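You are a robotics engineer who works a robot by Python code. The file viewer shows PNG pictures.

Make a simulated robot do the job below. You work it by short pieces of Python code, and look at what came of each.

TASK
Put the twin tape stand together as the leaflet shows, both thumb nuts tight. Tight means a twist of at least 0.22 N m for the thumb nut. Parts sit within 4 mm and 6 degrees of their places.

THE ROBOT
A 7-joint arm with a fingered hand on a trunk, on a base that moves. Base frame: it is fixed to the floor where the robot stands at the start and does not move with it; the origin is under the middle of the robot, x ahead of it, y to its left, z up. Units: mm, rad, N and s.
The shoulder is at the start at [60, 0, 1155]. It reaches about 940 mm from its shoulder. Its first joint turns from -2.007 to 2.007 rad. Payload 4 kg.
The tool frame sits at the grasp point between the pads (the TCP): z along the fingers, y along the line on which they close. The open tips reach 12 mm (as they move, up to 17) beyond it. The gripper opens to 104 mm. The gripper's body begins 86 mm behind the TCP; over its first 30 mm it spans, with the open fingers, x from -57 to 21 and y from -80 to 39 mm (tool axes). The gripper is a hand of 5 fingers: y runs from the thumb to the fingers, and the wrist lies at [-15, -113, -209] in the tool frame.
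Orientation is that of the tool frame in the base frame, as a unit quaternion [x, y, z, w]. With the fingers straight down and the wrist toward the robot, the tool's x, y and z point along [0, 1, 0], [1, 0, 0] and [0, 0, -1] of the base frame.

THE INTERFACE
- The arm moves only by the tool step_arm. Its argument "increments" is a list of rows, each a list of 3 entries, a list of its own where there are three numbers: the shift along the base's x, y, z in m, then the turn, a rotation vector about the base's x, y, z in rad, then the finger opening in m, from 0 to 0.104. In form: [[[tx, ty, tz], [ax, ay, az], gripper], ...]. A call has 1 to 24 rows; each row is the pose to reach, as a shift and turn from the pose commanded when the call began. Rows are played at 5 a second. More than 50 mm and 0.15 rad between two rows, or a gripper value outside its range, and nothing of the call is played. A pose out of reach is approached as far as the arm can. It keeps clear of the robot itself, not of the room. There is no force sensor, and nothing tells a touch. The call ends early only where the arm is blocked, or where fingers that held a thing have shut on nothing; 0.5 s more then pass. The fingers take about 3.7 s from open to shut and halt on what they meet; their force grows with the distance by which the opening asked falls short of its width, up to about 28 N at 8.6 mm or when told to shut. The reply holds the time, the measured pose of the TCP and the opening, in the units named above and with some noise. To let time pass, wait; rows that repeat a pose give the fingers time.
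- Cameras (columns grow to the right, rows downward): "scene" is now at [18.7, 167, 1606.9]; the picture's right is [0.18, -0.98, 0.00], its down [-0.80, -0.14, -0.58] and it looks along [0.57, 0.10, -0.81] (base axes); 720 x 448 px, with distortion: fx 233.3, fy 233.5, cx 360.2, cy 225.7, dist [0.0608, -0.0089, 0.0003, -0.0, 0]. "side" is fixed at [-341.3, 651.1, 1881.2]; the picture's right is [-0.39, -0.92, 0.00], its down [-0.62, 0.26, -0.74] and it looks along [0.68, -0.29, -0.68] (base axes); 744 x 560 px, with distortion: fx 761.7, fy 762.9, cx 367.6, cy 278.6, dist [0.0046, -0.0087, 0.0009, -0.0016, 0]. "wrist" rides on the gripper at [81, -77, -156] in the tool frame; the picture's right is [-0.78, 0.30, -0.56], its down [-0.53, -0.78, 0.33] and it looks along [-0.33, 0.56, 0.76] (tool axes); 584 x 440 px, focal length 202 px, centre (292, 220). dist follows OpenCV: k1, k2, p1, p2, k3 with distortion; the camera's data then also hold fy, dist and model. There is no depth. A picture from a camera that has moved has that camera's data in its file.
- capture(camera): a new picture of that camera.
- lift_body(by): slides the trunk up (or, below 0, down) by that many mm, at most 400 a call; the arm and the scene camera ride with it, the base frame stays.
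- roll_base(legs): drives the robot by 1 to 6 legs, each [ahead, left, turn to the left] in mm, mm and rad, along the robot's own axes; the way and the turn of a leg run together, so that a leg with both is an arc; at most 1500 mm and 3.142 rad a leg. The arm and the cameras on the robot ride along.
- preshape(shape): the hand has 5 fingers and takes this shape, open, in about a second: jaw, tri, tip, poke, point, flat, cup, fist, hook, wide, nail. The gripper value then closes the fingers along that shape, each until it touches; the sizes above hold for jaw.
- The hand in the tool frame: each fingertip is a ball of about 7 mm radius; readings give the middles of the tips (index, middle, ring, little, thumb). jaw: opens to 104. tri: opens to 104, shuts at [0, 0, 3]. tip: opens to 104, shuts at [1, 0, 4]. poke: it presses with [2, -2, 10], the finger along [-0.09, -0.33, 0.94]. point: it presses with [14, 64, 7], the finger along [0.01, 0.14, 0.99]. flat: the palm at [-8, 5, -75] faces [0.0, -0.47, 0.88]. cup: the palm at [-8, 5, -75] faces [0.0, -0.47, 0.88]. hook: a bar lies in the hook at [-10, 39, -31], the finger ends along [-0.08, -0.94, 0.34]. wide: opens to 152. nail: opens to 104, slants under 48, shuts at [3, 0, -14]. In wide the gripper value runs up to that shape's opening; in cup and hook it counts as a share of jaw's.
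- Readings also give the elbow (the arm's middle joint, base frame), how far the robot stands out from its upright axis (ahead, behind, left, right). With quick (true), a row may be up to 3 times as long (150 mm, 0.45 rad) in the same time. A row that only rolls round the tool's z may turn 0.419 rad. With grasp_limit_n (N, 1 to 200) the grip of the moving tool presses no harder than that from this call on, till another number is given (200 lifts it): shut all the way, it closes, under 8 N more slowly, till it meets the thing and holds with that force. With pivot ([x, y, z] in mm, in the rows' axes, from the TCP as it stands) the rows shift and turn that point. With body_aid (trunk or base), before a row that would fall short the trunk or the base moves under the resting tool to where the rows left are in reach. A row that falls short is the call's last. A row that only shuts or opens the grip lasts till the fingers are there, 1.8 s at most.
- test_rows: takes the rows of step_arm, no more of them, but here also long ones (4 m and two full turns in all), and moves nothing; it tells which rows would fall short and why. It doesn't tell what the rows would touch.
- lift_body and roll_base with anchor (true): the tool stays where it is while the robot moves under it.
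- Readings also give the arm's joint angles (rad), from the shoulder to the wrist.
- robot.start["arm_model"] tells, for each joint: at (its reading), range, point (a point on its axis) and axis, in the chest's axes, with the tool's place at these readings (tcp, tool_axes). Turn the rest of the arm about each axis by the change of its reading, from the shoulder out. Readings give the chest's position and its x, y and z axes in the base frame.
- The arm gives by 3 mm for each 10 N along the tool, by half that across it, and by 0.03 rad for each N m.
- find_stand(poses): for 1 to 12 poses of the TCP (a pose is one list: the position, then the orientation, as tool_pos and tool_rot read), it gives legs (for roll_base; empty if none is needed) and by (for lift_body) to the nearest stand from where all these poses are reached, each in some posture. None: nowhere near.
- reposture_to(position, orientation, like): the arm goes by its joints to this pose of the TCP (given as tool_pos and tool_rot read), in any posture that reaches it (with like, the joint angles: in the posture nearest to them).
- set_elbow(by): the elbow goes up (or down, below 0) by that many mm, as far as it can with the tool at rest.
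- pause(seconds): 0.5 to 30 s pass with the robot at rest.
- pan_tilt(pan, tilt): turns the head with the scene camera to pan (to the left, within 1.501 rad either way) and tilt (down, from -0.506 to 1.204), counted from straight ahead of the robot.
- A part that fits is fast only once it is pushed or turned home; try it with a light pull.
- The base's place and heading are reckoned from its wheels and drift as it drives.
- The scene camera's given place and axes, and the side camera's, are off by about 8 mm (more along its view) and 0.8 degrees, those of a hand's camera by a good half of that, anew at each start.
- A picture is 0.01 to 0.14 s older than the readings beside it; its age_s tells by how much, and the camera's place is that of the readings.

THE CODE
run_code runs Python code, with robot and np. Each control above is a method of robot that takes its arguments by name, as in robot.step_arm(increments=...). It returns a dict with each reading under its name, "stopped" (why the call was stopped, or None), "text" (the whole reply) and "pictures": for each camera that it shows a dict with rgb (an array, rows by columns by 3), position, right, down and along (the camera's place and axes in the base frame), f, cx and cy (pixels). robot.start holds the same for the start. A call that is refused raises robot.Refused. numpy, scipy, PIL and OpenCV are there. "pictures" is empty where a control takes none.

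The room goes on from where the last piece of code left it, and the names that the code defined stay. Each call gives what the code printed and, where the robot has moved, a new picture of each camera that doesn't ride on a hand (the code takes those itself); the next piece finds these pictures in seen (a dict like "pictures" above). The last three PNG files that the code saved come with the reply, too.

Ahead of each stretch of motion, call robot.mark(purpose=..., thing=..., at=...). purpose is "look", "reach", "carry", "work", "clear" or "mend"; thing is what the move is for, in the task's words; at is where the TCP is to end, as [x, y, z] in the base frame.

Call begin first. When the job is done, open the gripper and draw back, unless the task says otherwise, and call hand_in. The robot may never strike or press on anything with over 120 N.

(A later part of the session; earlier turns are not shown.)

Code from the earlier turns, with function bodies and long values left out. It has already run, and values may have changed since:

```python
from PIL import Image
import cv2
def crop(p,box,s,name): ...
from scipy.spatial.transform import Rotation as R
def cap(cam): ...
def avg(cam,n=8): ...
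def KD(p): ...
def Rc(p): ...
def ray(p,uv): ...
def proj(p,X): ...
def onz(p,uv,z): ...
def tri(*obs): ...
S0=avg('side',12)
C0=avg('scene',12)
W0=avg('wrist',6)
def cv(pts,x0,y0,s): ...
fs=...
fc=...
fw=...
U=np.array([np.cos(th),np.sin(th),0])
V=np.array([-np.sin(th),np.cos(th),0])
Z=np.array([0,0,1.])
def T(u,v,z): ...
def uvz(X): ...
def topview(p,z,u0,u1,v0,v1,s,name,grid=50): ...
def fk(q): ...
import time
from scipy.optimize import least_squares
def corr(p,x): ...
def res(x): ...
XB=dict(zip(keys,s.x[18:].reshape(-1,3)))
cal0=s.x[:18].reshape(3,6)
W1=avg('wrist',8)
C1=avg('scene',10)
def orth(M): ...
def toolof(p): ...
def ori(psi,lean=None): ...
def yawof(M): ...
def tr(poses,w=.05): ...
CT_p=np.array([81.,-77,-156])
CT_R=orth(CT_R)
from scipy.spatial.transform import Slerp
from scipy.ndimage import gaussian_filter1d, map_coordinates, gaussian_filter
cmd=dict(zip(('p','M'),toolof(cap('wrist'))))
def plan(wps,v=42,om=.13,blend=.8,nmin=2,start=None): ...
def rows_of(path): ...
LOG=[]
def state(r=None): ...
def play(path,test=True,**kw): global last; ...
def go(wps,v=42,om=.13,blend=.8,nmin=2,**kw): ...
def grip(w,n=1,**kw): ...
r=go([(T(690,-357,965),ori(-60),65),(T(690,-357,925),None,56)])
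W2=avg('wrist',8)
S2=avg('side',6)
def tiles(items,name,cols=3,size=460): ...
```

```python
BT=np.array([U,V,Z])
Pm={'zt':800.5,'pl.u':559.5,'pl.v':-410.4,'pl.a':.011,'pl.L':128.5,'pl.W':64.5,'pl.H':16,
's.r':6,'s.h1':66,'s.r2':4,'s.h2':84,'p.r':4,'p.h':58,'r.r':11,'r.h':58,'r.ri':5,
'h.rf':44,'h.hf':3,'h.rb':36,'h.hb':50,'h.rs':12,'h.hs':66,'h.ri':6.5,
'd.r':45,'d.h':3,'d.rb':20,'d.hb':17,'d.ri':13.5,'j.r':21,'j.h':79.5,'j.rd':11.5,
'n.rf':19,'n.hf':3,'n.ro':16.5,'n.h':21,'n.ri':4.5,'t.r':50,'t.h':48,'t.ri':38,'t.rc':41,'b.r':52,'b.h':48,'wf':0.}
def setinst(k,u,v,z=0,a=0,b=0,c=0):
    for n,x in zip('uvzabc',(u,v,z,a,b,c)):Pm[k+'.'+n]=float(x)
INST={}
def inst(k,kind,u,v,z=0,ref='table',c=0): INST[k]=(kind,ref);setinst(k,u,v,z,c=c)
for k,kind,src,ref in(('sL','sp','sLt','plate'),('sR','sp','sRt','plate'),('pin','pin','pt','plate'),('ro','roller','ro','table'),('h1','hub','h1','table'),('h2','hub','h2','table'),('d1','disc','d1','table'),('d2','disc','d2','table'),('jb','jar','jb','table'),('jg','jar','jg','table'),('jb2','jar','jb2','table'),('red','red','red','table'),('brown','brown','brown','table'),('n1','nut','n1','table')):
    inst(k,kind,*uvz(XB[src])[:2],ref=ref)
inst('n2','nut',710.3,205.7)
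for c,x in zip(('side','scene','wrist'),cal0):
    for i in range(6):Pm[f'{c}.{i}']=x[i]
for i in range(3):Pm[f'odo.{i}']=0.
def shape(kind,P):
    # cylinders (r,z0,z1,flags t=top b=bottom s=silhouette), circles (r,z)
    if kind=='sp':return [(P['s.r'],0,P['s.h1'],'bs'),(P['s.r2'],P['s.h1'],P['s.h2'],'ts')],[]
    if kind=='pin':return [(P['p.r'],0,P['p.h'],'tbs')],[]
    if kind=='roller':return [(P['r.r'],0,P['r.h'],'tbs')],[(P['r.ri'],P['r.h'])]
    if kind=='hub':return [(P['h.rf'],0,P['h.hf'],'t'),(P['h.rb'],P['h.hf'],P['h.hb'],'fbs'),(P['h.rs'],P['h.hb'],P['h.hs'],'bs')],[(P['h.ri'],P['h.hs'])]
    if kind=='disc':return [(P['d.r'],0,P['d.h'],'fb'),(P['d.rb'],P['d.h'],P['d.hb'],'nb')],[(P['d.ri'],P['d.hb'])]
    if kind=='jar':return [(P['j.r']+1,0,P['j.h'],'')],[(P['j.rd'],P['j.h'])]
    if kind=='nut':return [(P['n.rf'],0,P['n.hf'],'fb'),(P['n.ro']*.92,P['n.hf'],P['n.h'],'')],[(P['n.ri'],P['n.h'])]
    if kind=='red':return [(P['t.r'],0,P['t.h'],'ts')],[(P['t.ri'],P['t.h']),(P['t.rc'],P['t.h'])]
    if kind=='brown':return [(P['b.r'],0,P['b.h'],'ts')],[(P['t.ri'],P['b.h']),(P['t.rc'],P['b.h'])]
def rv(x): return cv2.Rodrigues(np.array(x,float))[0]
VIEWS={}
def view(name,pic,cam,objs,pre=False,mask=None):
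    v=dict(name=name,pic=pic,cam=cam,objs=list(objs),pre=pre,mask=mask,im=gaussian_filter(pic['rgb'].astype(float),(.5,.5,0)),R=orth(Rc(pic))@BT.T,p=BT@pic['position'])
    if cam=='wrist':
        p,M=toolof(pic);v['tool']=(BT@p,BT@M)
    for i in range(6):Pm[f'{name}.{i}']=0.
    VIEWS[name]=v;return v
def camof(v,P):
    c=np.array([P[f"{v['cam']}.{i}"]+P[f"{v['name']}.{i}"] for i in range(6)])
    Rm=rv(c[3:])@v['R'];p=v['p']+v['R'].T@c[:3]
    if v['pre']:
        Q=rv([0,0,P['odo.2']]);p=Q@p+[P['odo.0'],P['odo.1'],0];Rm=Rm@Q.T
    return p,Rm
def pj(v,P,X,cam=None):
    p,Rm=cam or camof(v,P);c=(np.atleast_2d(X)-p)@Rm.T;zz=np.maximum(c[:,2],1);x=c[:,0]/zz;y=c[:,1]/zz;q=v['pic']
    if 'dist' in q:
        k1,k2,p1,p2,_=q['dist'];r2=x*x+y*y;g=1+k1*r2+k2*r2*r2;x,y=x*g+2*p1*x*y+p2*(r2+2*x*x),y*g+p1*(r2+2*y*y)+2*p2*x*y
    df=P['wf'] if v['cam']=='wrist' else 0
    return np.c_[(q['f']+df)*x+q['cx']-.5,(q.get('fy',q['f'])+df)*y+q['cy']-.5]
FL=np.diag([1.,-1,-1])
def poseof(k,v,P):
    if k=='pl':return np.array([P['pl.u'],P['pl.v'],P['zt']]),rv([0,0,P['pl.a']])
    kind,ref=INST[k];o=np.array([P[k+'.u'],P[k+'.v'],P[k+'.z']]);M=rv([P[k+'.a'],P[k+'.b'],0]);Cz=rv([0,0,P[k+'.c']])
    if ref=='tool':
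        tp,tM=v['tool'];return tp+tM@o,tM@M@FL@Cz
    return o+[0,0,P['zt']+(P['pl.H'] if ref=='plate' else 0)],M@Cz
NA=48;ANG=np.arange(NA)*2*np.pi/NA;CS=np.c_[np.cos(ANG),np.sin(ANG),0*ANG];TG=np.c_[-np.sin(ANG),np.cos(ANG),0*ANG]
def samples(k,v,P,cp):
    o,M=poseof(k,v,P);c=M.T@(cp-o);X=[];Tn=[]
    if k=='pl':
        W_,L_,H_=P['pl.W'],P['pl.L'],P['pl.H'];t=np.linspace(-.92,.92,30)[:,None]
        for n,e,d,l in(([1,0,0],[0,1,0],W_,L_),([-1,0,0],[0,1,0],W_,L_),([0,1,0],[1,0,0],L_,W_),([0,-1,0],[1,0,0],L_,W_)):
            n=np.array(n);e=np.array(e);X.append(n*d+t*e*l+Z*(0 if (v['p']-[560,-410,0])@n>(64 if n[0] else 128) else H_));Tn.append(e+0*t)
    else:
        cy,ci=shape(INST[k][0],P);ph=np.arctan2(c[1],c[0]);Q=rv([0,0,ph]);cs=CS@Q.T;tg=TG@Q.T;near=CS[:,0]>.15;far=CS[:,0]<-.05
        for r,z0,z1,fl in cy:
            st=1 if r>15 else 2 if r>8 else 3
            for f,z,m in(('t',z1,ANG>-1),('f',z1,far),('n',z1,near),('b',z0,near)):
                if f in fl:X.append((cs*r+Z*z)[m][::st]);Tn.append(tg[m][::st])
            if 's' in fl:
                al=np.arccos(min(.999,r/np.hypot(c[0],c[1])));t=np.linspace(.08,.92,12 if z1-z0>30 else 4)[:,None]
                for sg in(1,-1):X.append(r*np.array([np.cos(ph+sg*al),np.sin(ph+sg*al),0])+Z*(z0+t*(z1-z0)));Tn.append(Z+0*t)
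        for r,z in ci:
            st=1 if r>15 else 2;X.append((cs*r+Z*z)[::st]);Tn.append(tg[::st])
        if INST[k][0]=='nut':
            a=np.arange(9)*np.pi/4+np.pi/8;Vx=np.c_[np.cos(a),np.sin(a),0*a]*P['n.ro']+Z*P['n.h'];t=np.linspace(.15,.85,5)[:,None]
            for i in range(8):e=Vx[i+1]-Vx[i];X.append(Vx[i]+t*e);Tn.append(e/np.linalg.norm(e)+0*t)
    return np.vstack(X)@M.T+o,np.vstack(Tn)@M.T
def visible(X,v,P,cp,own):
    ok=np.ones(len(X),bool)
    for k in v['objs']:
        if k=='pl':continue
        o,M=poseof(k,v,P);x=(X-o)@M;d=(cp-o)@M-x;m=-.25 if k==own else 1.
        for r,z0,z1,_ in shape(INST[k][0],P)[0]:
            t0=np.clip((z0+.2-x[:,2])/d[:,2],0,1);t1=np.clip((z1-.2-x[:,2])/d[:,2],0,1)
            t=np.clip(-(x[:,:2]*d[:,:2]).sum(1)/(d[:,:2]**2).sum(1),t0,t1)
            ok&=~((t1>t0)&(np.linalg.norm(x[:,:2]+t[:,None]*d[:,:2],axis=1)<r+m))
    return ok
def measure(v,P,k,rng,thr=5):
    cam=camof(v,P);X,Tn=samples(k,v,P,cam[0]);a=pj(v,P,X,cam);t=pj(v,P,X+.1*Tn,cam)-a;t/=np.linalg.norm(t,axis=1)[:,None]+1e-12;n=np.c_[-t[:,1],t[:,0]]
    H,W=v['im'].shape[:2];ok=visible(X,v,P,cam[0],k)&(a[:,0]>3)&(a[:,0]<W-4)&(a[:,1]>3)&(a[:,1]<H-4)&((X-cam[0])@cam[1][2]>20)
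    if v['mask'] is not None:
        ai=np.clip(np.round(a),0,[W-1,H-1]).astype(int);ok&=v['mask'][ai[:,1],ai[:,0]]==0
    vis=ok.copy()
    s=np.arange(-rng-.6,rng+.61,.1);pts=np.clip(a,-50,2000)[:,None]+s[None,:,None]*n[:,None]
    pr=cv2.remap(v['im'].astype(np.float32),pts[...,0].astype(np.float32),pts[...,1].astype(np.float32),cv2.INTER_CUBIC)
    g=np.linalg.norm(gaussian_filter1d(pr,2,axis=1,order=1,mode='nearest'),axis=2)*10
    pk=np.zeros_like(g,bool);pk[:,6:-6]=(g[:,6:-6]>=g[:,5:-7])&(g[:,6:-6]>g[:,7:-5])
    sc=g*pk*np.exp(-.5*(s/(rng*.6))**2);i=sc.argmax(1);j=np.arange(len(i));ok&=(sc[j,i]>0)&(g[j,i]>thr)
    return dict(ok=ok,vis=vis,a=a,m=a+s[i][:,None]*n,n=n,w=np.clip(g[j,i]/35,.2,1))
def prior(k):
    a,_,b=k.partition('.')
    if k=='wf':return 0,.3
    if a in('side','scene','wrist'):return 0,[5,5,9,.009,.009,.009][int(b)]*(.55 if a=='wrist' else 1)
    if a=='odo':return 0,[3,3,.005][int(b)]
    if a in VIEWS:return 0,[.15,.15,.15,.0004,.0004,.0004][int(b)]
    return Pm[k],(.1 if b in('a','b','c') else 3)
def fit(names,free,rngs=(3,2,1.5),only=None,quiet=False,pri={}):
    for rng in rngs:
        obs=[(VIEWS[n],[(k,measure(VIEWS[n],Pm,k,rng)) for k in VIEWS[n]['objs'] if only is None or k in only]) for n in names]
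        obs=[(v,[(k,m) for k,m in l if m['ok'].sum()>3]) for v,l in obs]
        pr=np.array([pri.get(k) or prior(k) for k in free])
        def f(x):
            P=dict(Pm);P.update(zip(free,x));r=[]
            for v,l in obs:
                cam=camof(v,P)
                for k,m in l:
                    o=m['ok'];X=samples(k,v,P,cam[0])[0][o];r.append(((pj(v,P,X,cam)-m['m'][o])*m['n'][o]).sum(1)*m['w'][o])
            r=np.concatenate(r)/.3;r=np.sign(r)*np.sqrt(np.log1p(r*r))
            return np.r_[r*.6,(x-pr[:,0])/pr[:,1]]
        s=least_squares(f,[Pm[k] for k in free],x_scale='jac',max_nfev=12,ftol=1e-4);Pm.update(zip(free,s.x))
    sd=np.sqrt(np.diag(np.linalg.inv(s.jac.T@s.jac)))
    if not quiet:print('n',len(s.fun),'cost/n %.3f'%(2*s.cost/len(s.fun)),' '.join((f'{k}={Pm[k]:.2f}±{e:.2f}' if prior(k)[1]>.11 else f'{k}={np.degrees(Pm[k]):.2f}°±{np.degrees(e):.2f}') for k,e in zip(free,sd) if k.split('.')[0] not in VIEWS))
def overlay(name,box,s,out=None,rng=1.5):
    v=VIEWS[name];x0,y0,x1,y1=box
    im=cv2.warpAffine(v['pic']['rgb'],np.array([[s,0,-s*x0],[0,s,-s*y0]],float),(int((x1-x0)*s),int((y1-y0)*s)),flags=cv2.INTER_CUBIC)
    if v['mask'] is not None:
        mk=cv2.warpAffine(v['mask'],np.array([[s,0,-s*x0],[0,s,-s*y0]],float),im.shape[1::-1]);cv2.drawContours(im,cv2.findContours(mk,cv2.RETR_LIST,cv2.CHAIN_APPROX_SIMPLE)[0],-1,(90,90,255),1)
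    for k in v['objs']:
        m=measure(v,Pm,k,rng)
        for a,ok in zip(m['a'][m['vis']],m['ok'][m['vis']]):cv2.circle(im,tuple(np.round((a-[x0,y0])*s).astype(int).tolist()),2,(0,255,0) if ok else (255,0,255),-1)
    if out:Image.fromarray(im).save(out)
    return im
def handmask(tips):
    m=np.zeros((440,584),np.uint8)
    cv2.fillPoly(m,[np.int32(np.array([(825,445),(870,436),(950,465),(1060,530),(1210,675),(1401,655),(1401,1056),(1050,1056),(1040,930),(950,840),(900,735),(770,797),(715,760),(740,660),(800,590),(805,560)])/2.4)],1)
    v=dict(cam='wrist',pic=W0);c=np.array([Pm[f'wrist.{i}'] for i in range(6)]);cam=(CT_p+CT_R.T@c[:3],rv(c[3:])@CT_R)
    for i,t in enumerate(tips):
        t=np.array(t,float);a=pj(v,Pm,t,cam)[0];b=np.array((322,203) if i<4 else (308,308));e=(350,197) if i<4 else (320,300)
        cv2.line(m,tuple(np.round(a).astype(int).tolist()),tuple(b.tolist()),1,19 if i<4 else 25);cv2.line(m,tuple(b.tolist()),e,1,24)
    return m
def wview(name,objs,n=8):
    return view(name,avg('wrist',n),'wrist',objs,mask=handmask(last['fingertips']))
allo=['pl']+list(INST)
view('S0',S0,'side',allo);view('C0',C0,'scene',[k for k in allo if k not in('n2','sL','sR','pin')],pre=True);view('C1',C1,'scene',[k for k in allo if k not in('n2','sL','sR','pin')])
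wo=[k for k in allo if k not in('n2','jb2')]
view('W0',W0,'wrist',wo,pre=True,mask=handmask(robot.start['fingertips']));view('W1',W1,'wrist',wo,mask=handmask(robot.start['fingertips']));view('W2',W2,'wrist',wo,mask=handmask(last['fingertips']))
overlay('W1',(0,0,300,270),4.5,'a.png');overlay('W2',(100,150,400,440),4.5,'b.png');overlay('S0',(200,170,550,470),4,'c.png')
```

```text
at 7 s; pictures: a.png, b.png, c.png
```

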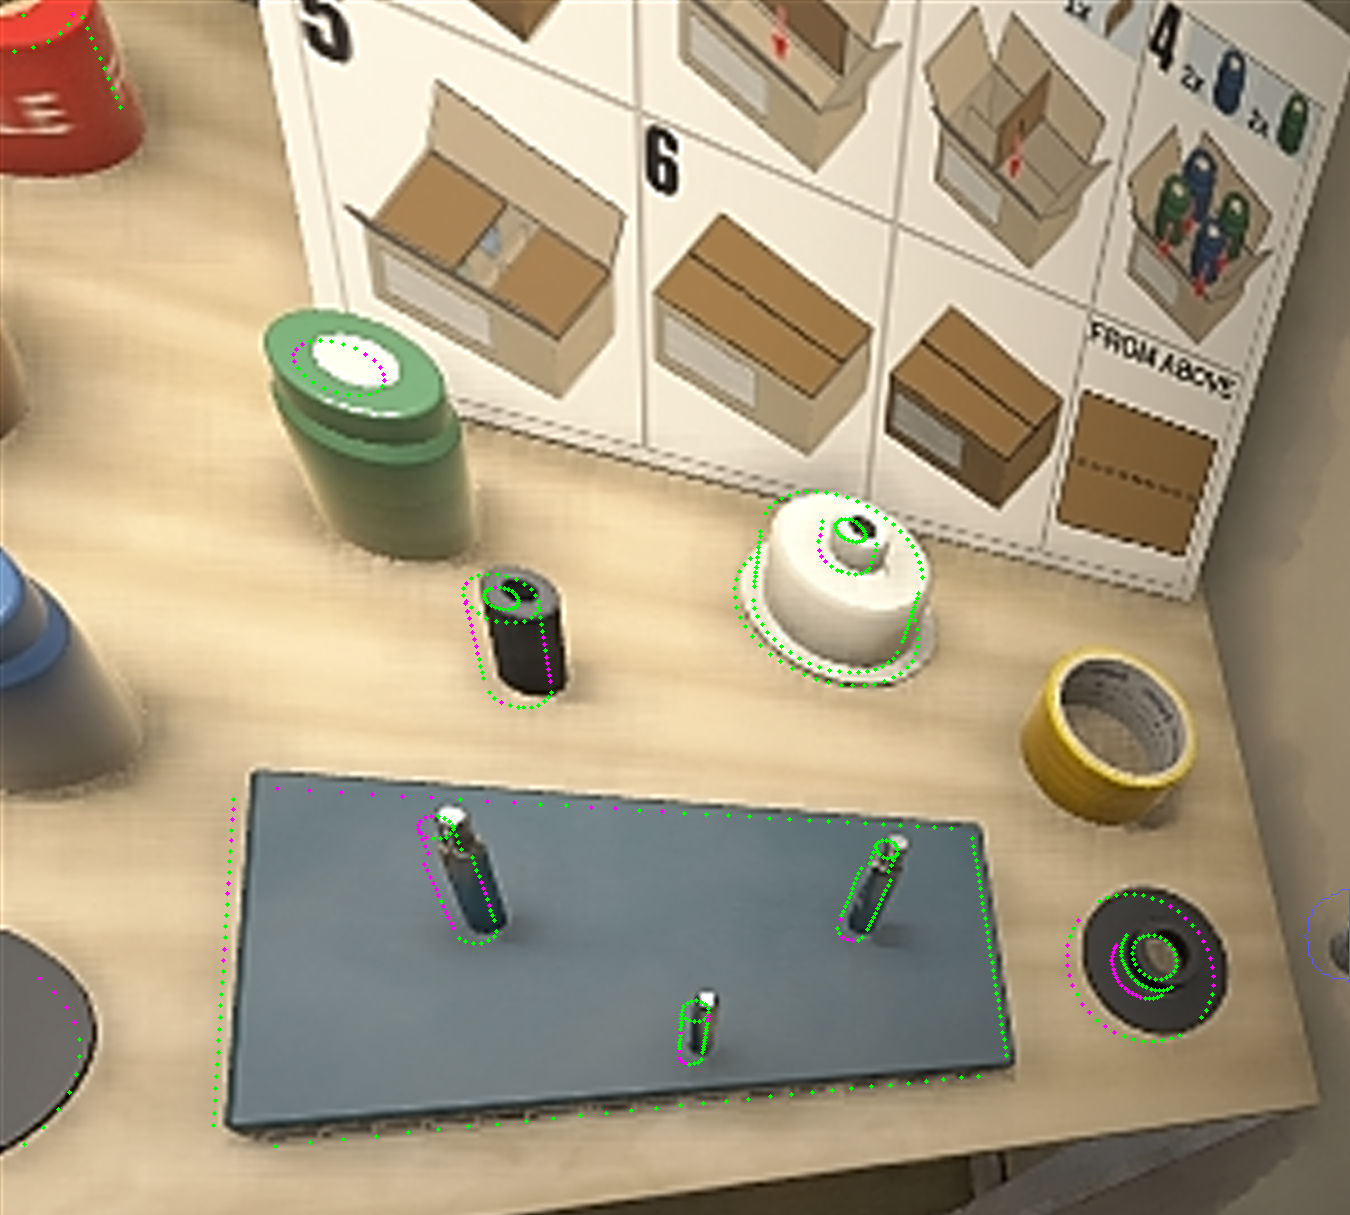

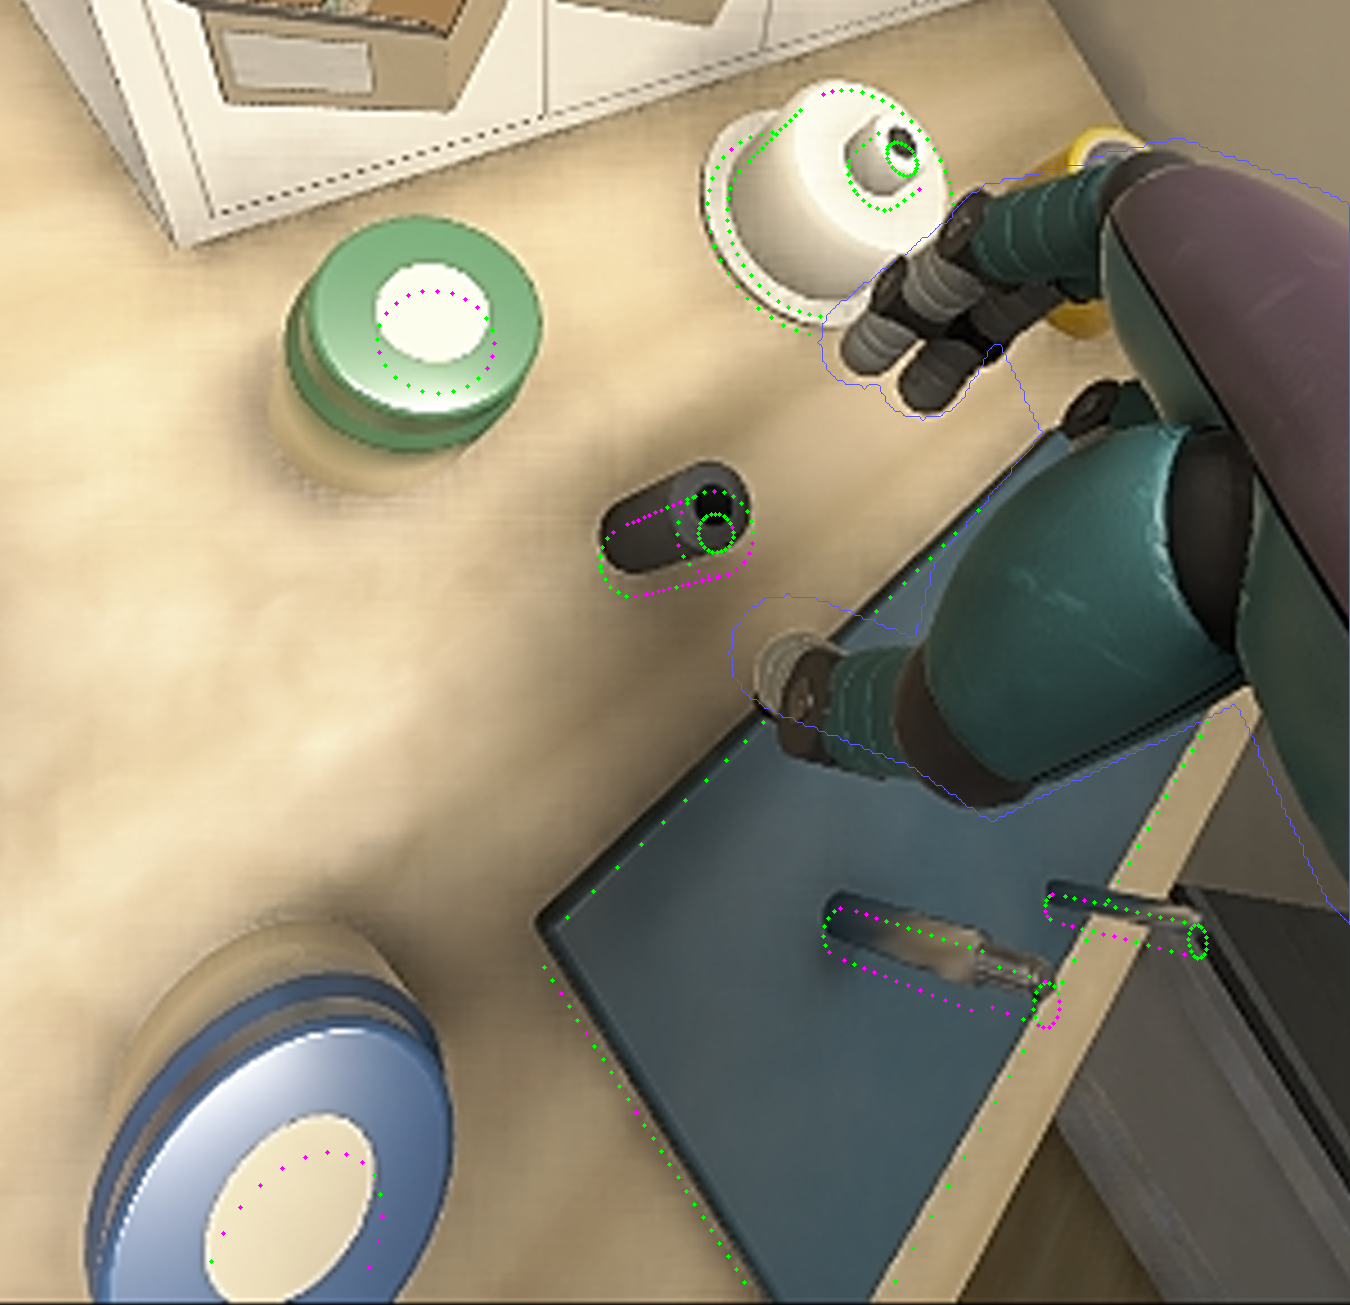

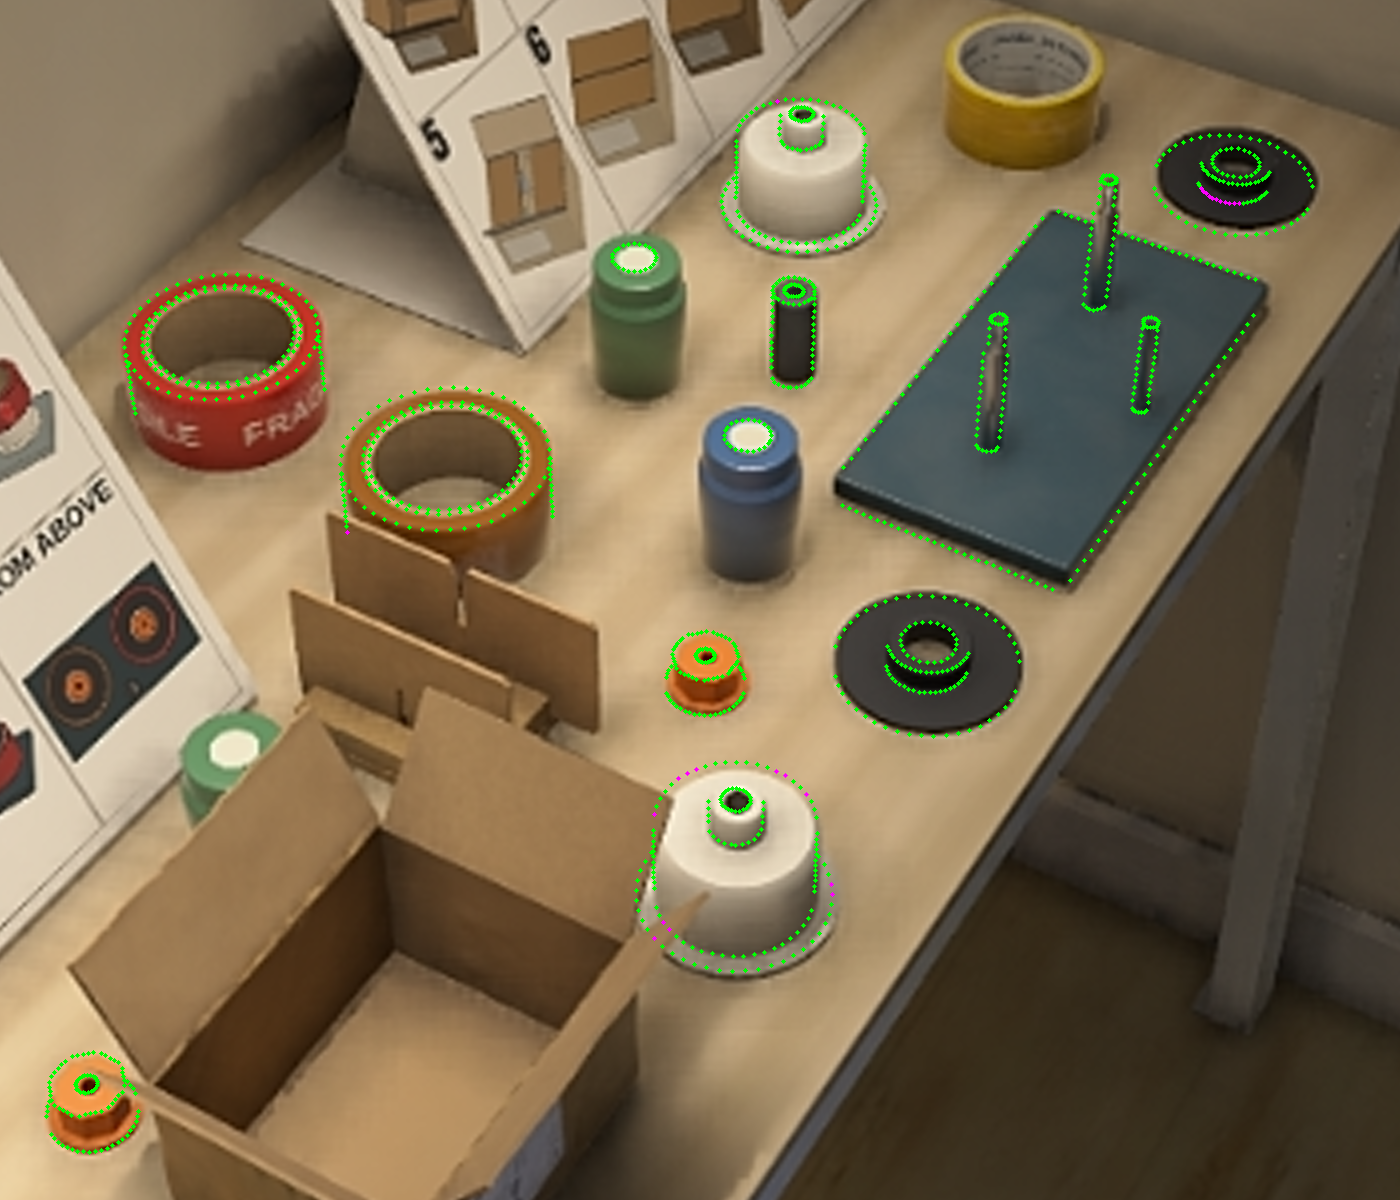

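```python
def cv2_(pts,x0,y0,s): return {k:(x0+v[0]/s,y0+v[1]/s) for k,v in pts.items()}
PT={'S0':fs,'C0':fc,'W0':fw,
'W1':cv2_(dict(jg=(355,360),ro=(519,591),h2=(861,526),sLt=(451,817),sLb=(487,920),sRt=(898,843),sRb=(858,928),pt=(708,998),pb=(700,1048),A=(252,771),B=(227,1126),C=(1014,1064),D=(981,825),d2=(1166,952)),0,0,4.5),
'W2':cv2_(dict(jg=(433,312),ro=(713,504),h2=(902,141),jb=(290,1211),sLb=(843,914),pb=(1059,895)),100,150,4.5)}
def ptof(k,v,P):
    if k in 'ABCD':
        o,M=poseof('pl',v,P);return o+M@[P['pl.W']*(1 if k in'AD' else -1),P['pl.L']*(1 if k in 'AB' else -1),P['pl.H']]
    i,h={'sLt':('sL','s.h2'),'sRt':('sR','s.h2'),'sLb':('sL',0),'sRb':('sR',0),'pt':('pin','p.h'),'pb':('pin',0),'ro':('ro','r.h'),'h1':('h1','h.hs'),'h2':('h2','h.hs'),'d1':('d1','d.hb'),'d2':('d2','d.hb'),'jb':('jb','j.h'),'jg':('jg','j.h'),'jb2':('jb2','j.h'),'n1':('n1','n.h'),'n2':('n2','n.h'),'red':('red','t.h'),'brown':('brown','b.h')}.get(k,(None,0))
    if i is None:return None
    o,M=poseof(i,v,P);return o+M[:,2]*P.get(h,0)
camk=[f'{c}.{i}' for c in('side','scene','wrist') for i in range(6)]+['odo.0','odo.1','odo.2']
posk=[k+'.'+a for k in INST for a in 'uv']
plk=['pl.u','pl.v','pl.a','pl.L','pl.W','pl.H']
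free=camk+posk+plk+['zt','s.h2','p.h','r.h','h.hs','d.hb','j.h','n.h','t.h','b.h'];pr=np.array([prior(k) for k in free])
def f(x):
    P=dict(Pm);P.update(zip(free,x));r=[]
    for n,d in PT.items():
        v=VIEWS[n]
        for k,uv in d.items():
            X=ptof(k,v,P)
            if X is not None:r+=list((pj(v,P,X)[0]-uv)/.4)
    return np.r_[r,(x-pr[:,0])/pr[:,1]]
s=least_squares(f,[Pm[k] for k in free],x_scale='jac',loss='soft_l1');Pm.update(zip(free,s.x));print(s.cost,len(s.fun),{k:round(float(Pm[k]),3) for k in free})
import inspect
Pm['pl.B']=3.
_samples=samples
def samples(k,v,P,cp):
    if k!='pl':return _samples(k,v,P,cp)
    o,M=poseof(k,v,P);X=[];Tn=[];W_,L_,H_=P['pl.W'],P['pl.L'],P['pl.H'];t=np.linspace(-.92,.92,30)[:,None]
    for n,e,d,l in(([1,0,0],[0,1,0],W_,L_),([-1,0,0],[0,1,0],W_,L_),([0,1,0],[1,0,0],L_,W_),([0,-1,0],[1,0,0],L_,W_)):
        n=np.array(n);e=np.array(e);X.append(n*d+t*e*l+Z*(P['pl.B'] if (v['p']-[560,-410,0])@n>(64 if n[0] else 128) else H_));Tn.append(e+0*t)
    return np.vstack(X)@M.T+o,np.vstack(Tn)@M.T
t0=time.time()
dimk=[k for k in Pm if k.split('.')[0] in('s','p','r','h','d','n','t','b')]+['j.h','j.rd']
Pm.update({'h.rb':35,'h.hb':49,'h.rs':11,'h.ri':5.5,'s.r':5.2,'p.r':3.8})
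fit(list(VIEWS),camk+posk+plk+['pl.B','zt','n1.c','n2.c']+dimk,rngs=(2,1.5,1.2));print(time.time()-t0)
overlay('W1',(0,0,300,270),4.5,'a.png');overlay('W2',(100,150,400,440),4.5,'b.png');overlay('S0',(200,170,550,470),4,'c.png')
```

```text
46.07219075737187 227 {'side.0': 3.157, 'side.1': 0.545, 'side.2': -7.978, 'side.3': -0.002, 'side.4': 0.007, 'side.5': -0.002, 'scene.0': -1.513, 'scene.1': 0.666, 'scene.2': -11.47, 'scene.3': 0.006, 'scene.4': -0.002, 'scene.5': 0.001, 'wrist.0': 1.818, 'wrist.1': 5.844, 'wrist.2': 0.562, 'wrist.3': -0.005, 'wrist.4': 0.008, 'wrist.5': -0.001, 'odo.0': 4.315, 'odo.1': -1.075, 'odo.2': -0.004, 'sL.u': 567.629, 'sL.v': -346.879, 'sR.u': 568.124, 'sR.v': -478.807, 'pin.u': 511.796, 'pin.v': -413.191, 'ro.u': 692.055, 'ro.v': -358.904, 'h1.u': 537.043, 'h1.v': -33.04, 'h2.u': 758.896, 'h2.v': -486.872, 'd1.u': 528.081, 'd1.v': -203.895, 'd2.u': 552.093, 'd2.v': -633.531, 'jb.u': 643.256, 'jb.v': -227.099, 'jg.u': 763.307, 'jg.v': -315.112, 'jb2.u': 687.238, 'jb2.v': 364.723, 'red.u': 935.229, 'red.v': -182.76, 'brown.u': 782.143, 'brown.v': -165.658, 'n1.u': 614.021, 'n1.v': -137.109, 'n2.u': 711.489, 'n2.v': 208.121, 'pl.u': 559.366, 'pl.v': -411.687, 'pl.a': 0.008, 'pl.L': 128.643, 'pl.W': 65.205, 'pl.H': 16.142, 'zt': 799.676, 's.h2': 83.439, 'p.h': 58.04, 'r.h': 56.786, 'h.hs': 65.639, 'd.hb': 17.506, 'j.h': 79.584, 'n.h': 20.605, 't.h': 48.148, 'b.h': 48.208}
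n 6085 cost/n 0.158 side.0=2.97±1.80 side.1=-0.19±1.91 side.2=-10.68±2.27 side.3=-0.16°±0.05 side.4=0.46°±0.05 side.5=0.03°±0.05 scene.0=-0.35±1.21 scene.1=4.57±1.59 scene.2=-11.51±1.98 scene.3=-0.05°±0.06 scene.4=0.00°±0.06 scene.5=0.03°±0.05 wrist.0=0.29±1.25 wrist.1=2.50±0.91 wrist.2=1.01±1.68 wrist.3=-0.25°±0.04 wrist.4=0.08°±0.04 wrist.5=0.09°±0.04 odo.0=3.57±0.25 odo.1=-1.68±0.32 odo.2=-0.12°±0.03 sL.u=570.15±0.63 sL.v=-348.66±0.63 sR.u=571.26±0.59 sR.v=-480.95±0.58 pin.u=514.64±0.61 pin.v=-415.30±0.62 ro.u=694.78±0.59 ro.v=-361.17±0.59 h1.u=538.42±0.83 h1.v=-33.27±0.84 h2.u=761.74±0.52 h2.v=-489.60±0.52 d1.u=530.91±0.71 d1.v=-206.35±0.72 d2.u=556.70±0.53 d2.v=-640.42±0.59 jb.u=645.72±0.68 jb.v=-229.09±0.69 jg.u=766.36±0.62 jg.v=-317.36±0.61 jb2.u=688.44±1.11 jb2.v=365.80±1.09 red.u=938.56±0.77 red.v=-182.11±0.71 brown.u=784.58±0.70 brown.v=-165.46±0.70 n1.u=616.14±0.74 n1.v=-139.06±0.75 n2.u=713.20±0.98 n2.v=208.08±0.97 pl.u=562.95±0.59 pl.v=-414.51±0.61 pl.a=0.40°±0.07 pl.L=129.80±0.14 pl.W=66.29±0.14 pl.H=14.48±0.33 pl.B=2.62±0.37 zt=800.39±2.06 n1.c=4.99°±2.38 n2.c=3.72°±2.78 s.r=5.73±0.08 s.h1=65.96±3.00 s.r2=3.29±0.10 s.h2=84.47±0.30 p.r=3.69±0.10 p.h=62.30±0.45 r.r=11.82±0.07 r.h=54.99±0.29 r.ri=5.34±0.11 h.rf=46.88±0.13 h.hf=3.29±0.33 h.rb=37.22±0.10 h.hb=43.91±0.34 h.rs=10.49±0.18 h.hs=64.56±0.33 h.ri=5.97±0.11 d.r=46.12±0.12 d.h=3.13±0.35 d.rb=20.63±0.13 d.hb=14.94±0.31 d.ri=13.52±0.13 n.rf=20.58±0.19 n.hf=0.29±0.83 n.ro=16.13±0.11 n.h=18.49±0.30 n.ri=3.80±0.11 t.r=51.71±0.16 t.h=47.41±0.42 t.ri=37.60±0.10 t.rc=41.72±0.11 b.r=51.73±0.10 b.h=47.21±0.31 j.h=78.00±0.29 j.rd=11.11±0.05
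33.90562319755554
at 7 s; pictures: a.png, b.png, c.png
```

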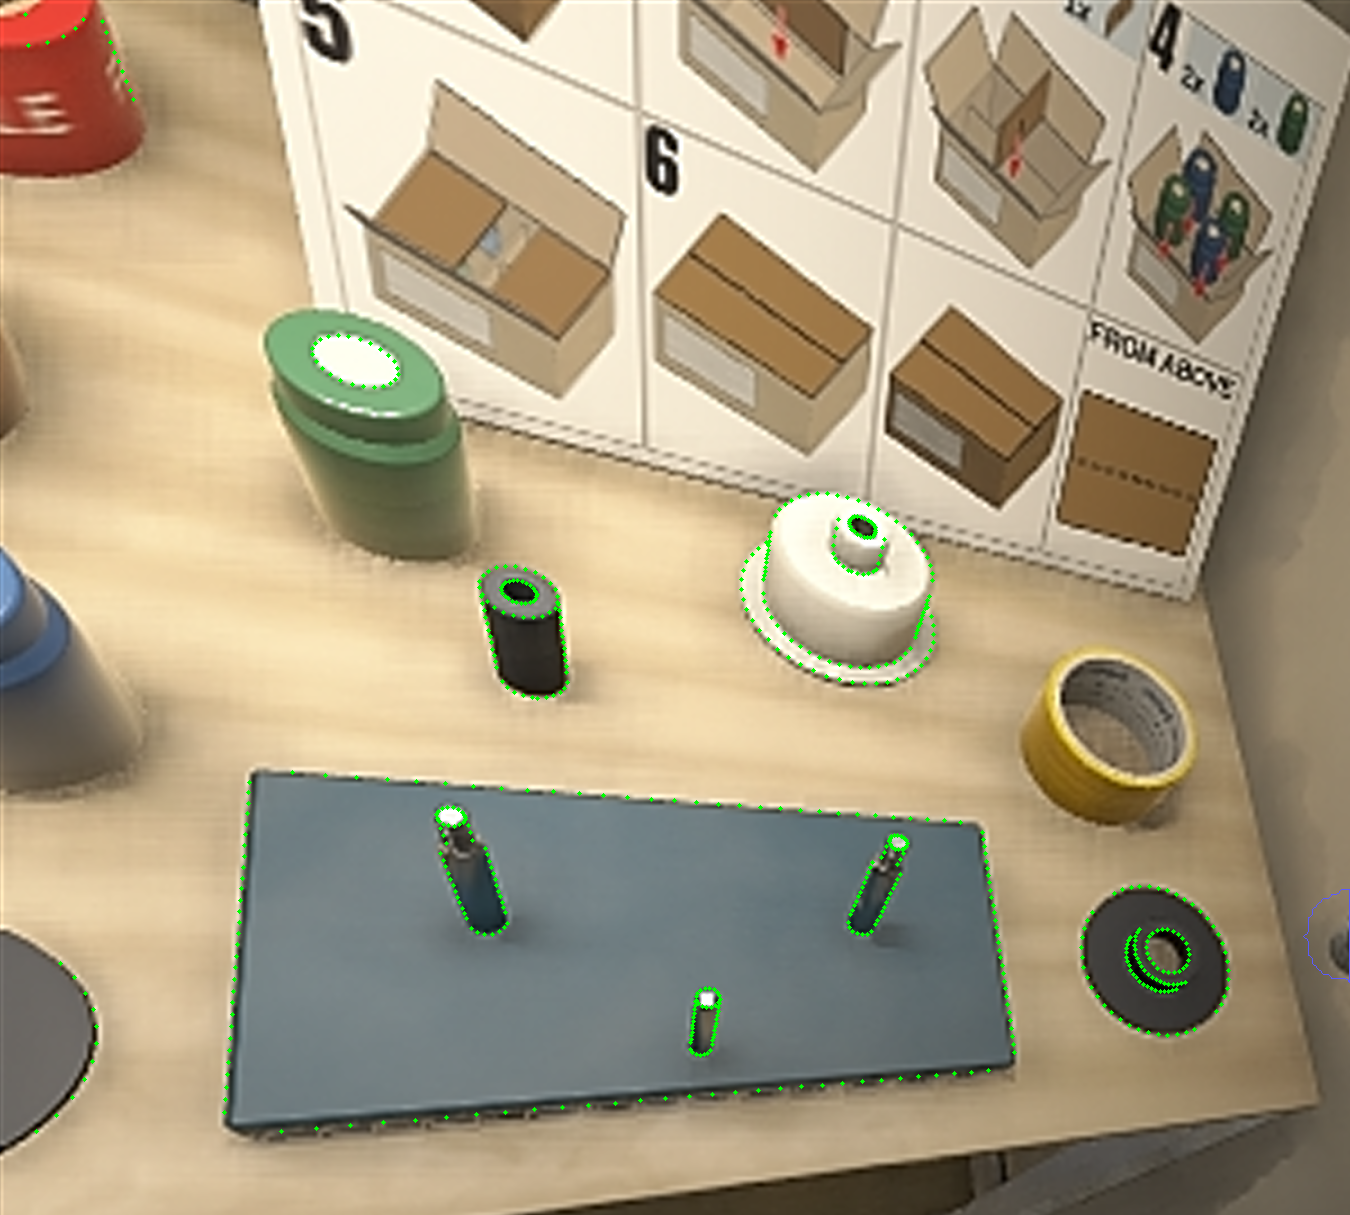

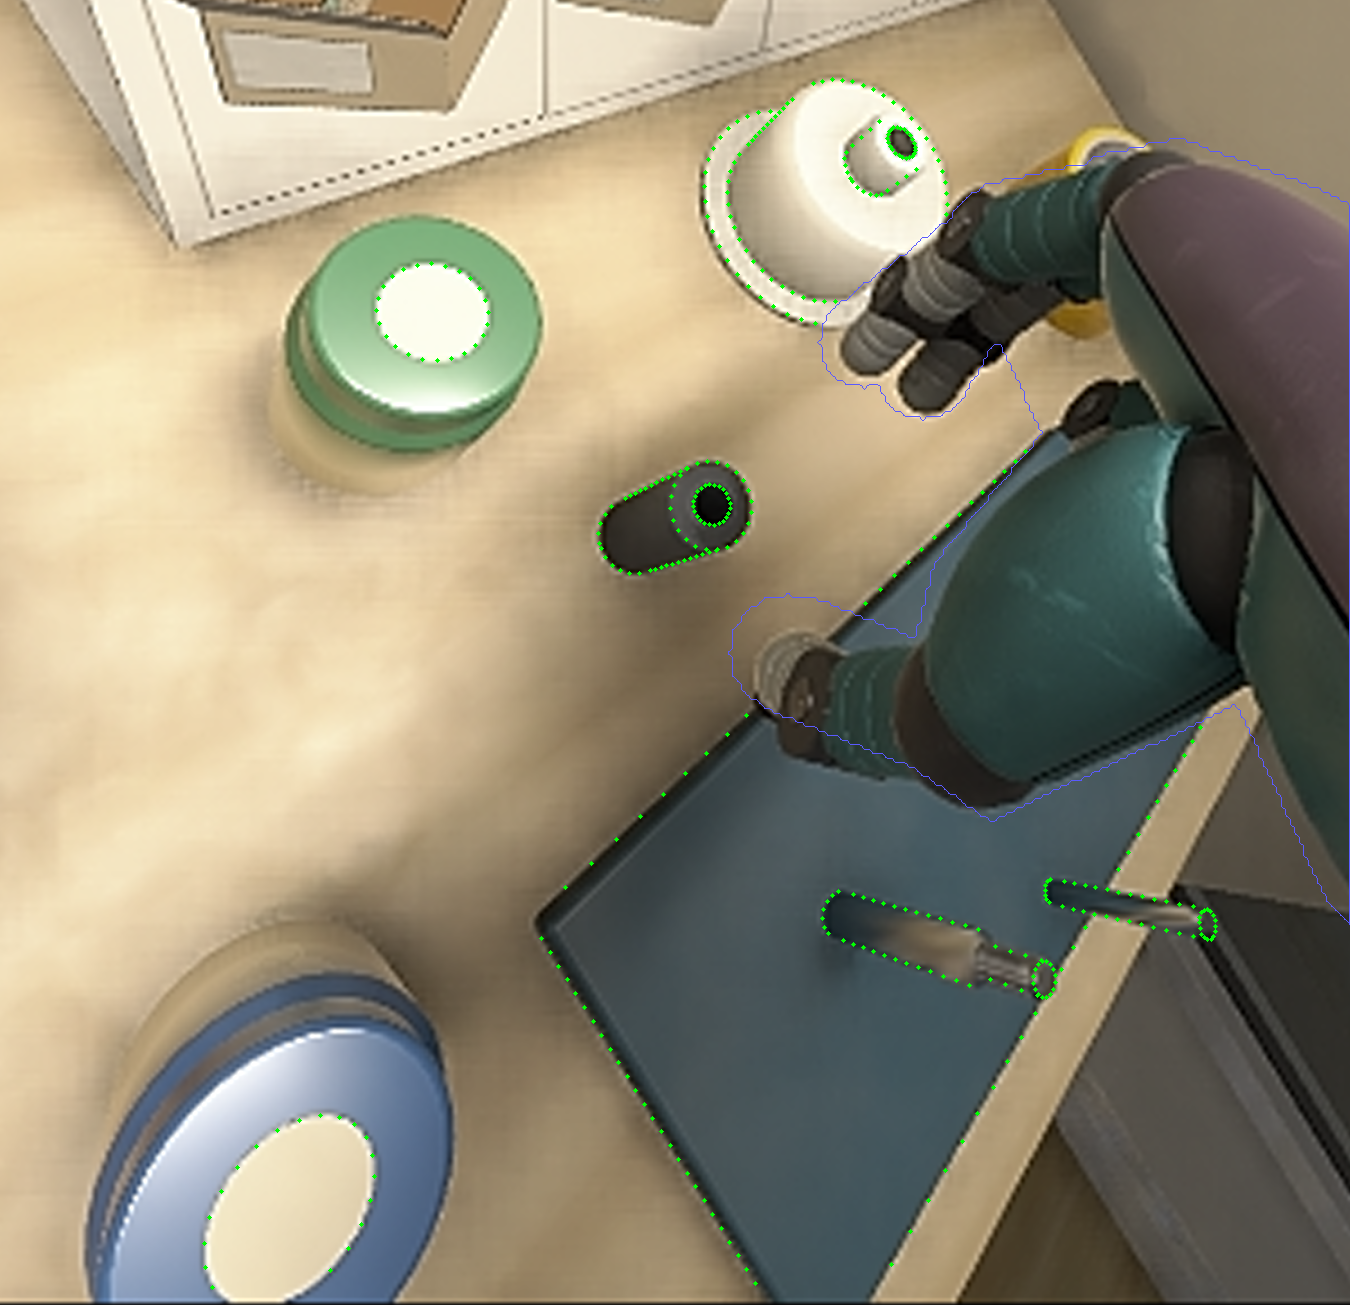

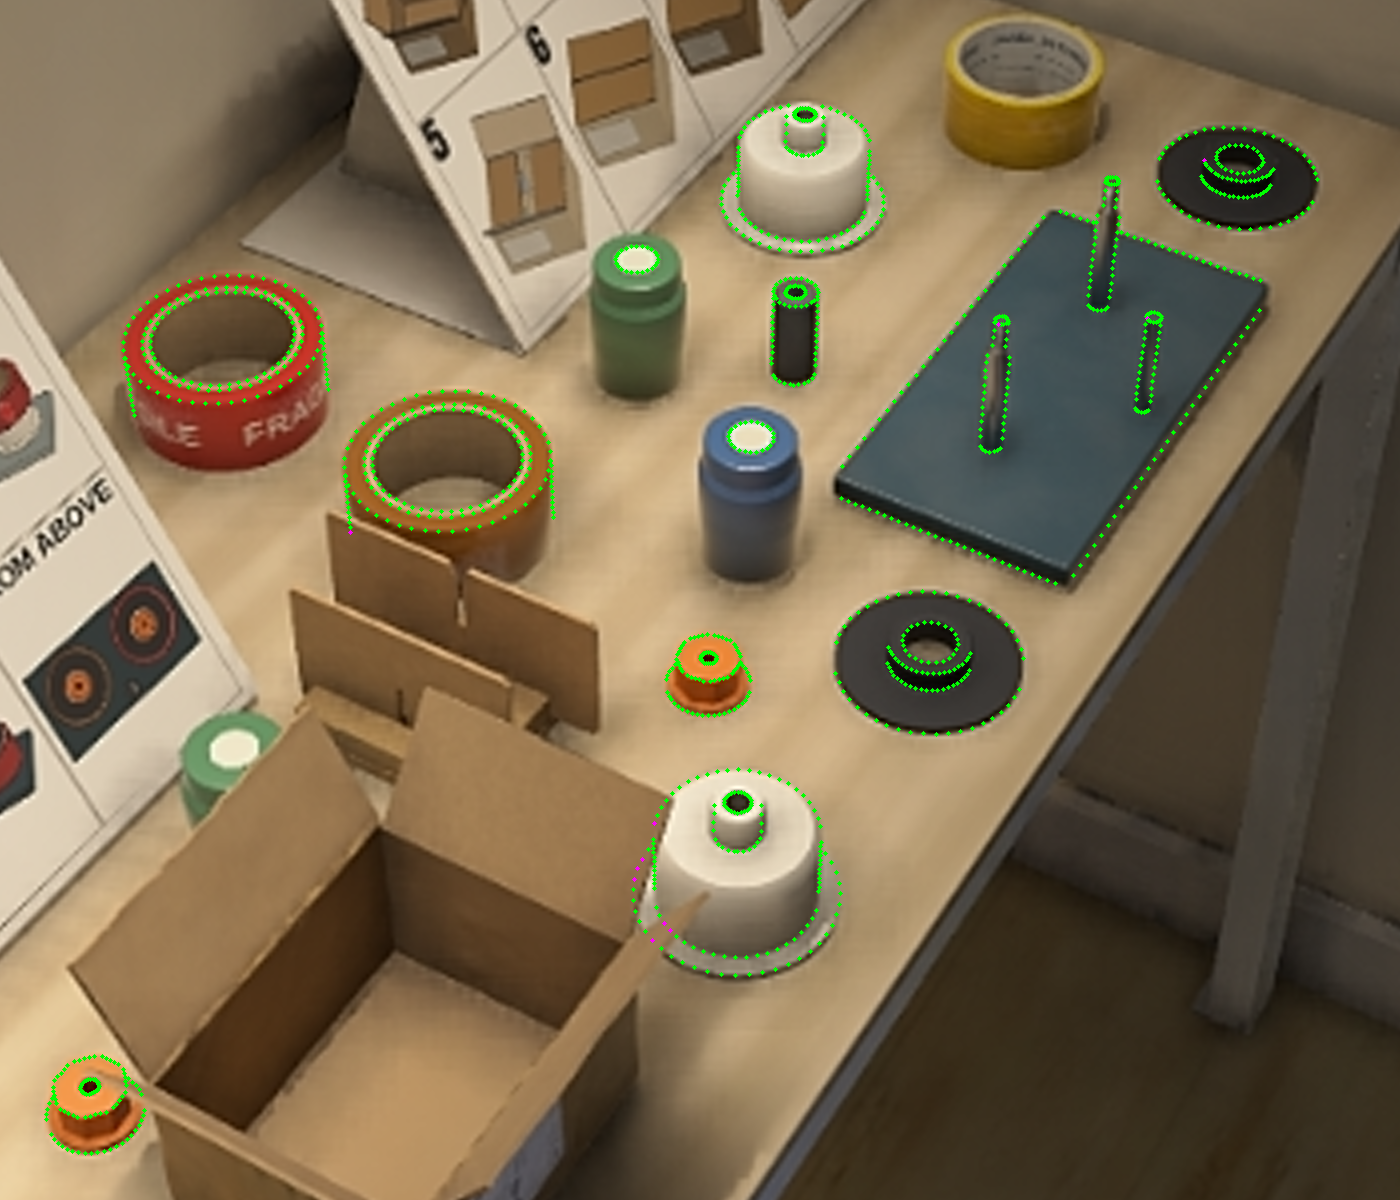

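```python
def at(k,z): return T(Pm[k+'.u'],Pm[k+'.v'],z)
g=at('ro',844.5)+ori(-60)[:,0]*.7
robot.mark(purpose='reach',thing='roller',at=list(g))
go([(g+Z*35,None,52),(g,None,44)],v=25)
stat=['pl','sL','sR','pin','h1','h2','d1','d2','jb','jg','red','brown','n1']
wview('W3',stat+['ro'])
overlay('W3',(100,100,420,440),4,'a.png')
```

```text
tcp [ 694.37 -361.65  845.22] yaw -59.8 | off cmd [-1.02 -0.82  0.72] rot(deg) [-0.2   0.08  0.17] | w 43.9 t 8.6 stopped None
at 9 s; pictures: scene, side, a.png
```

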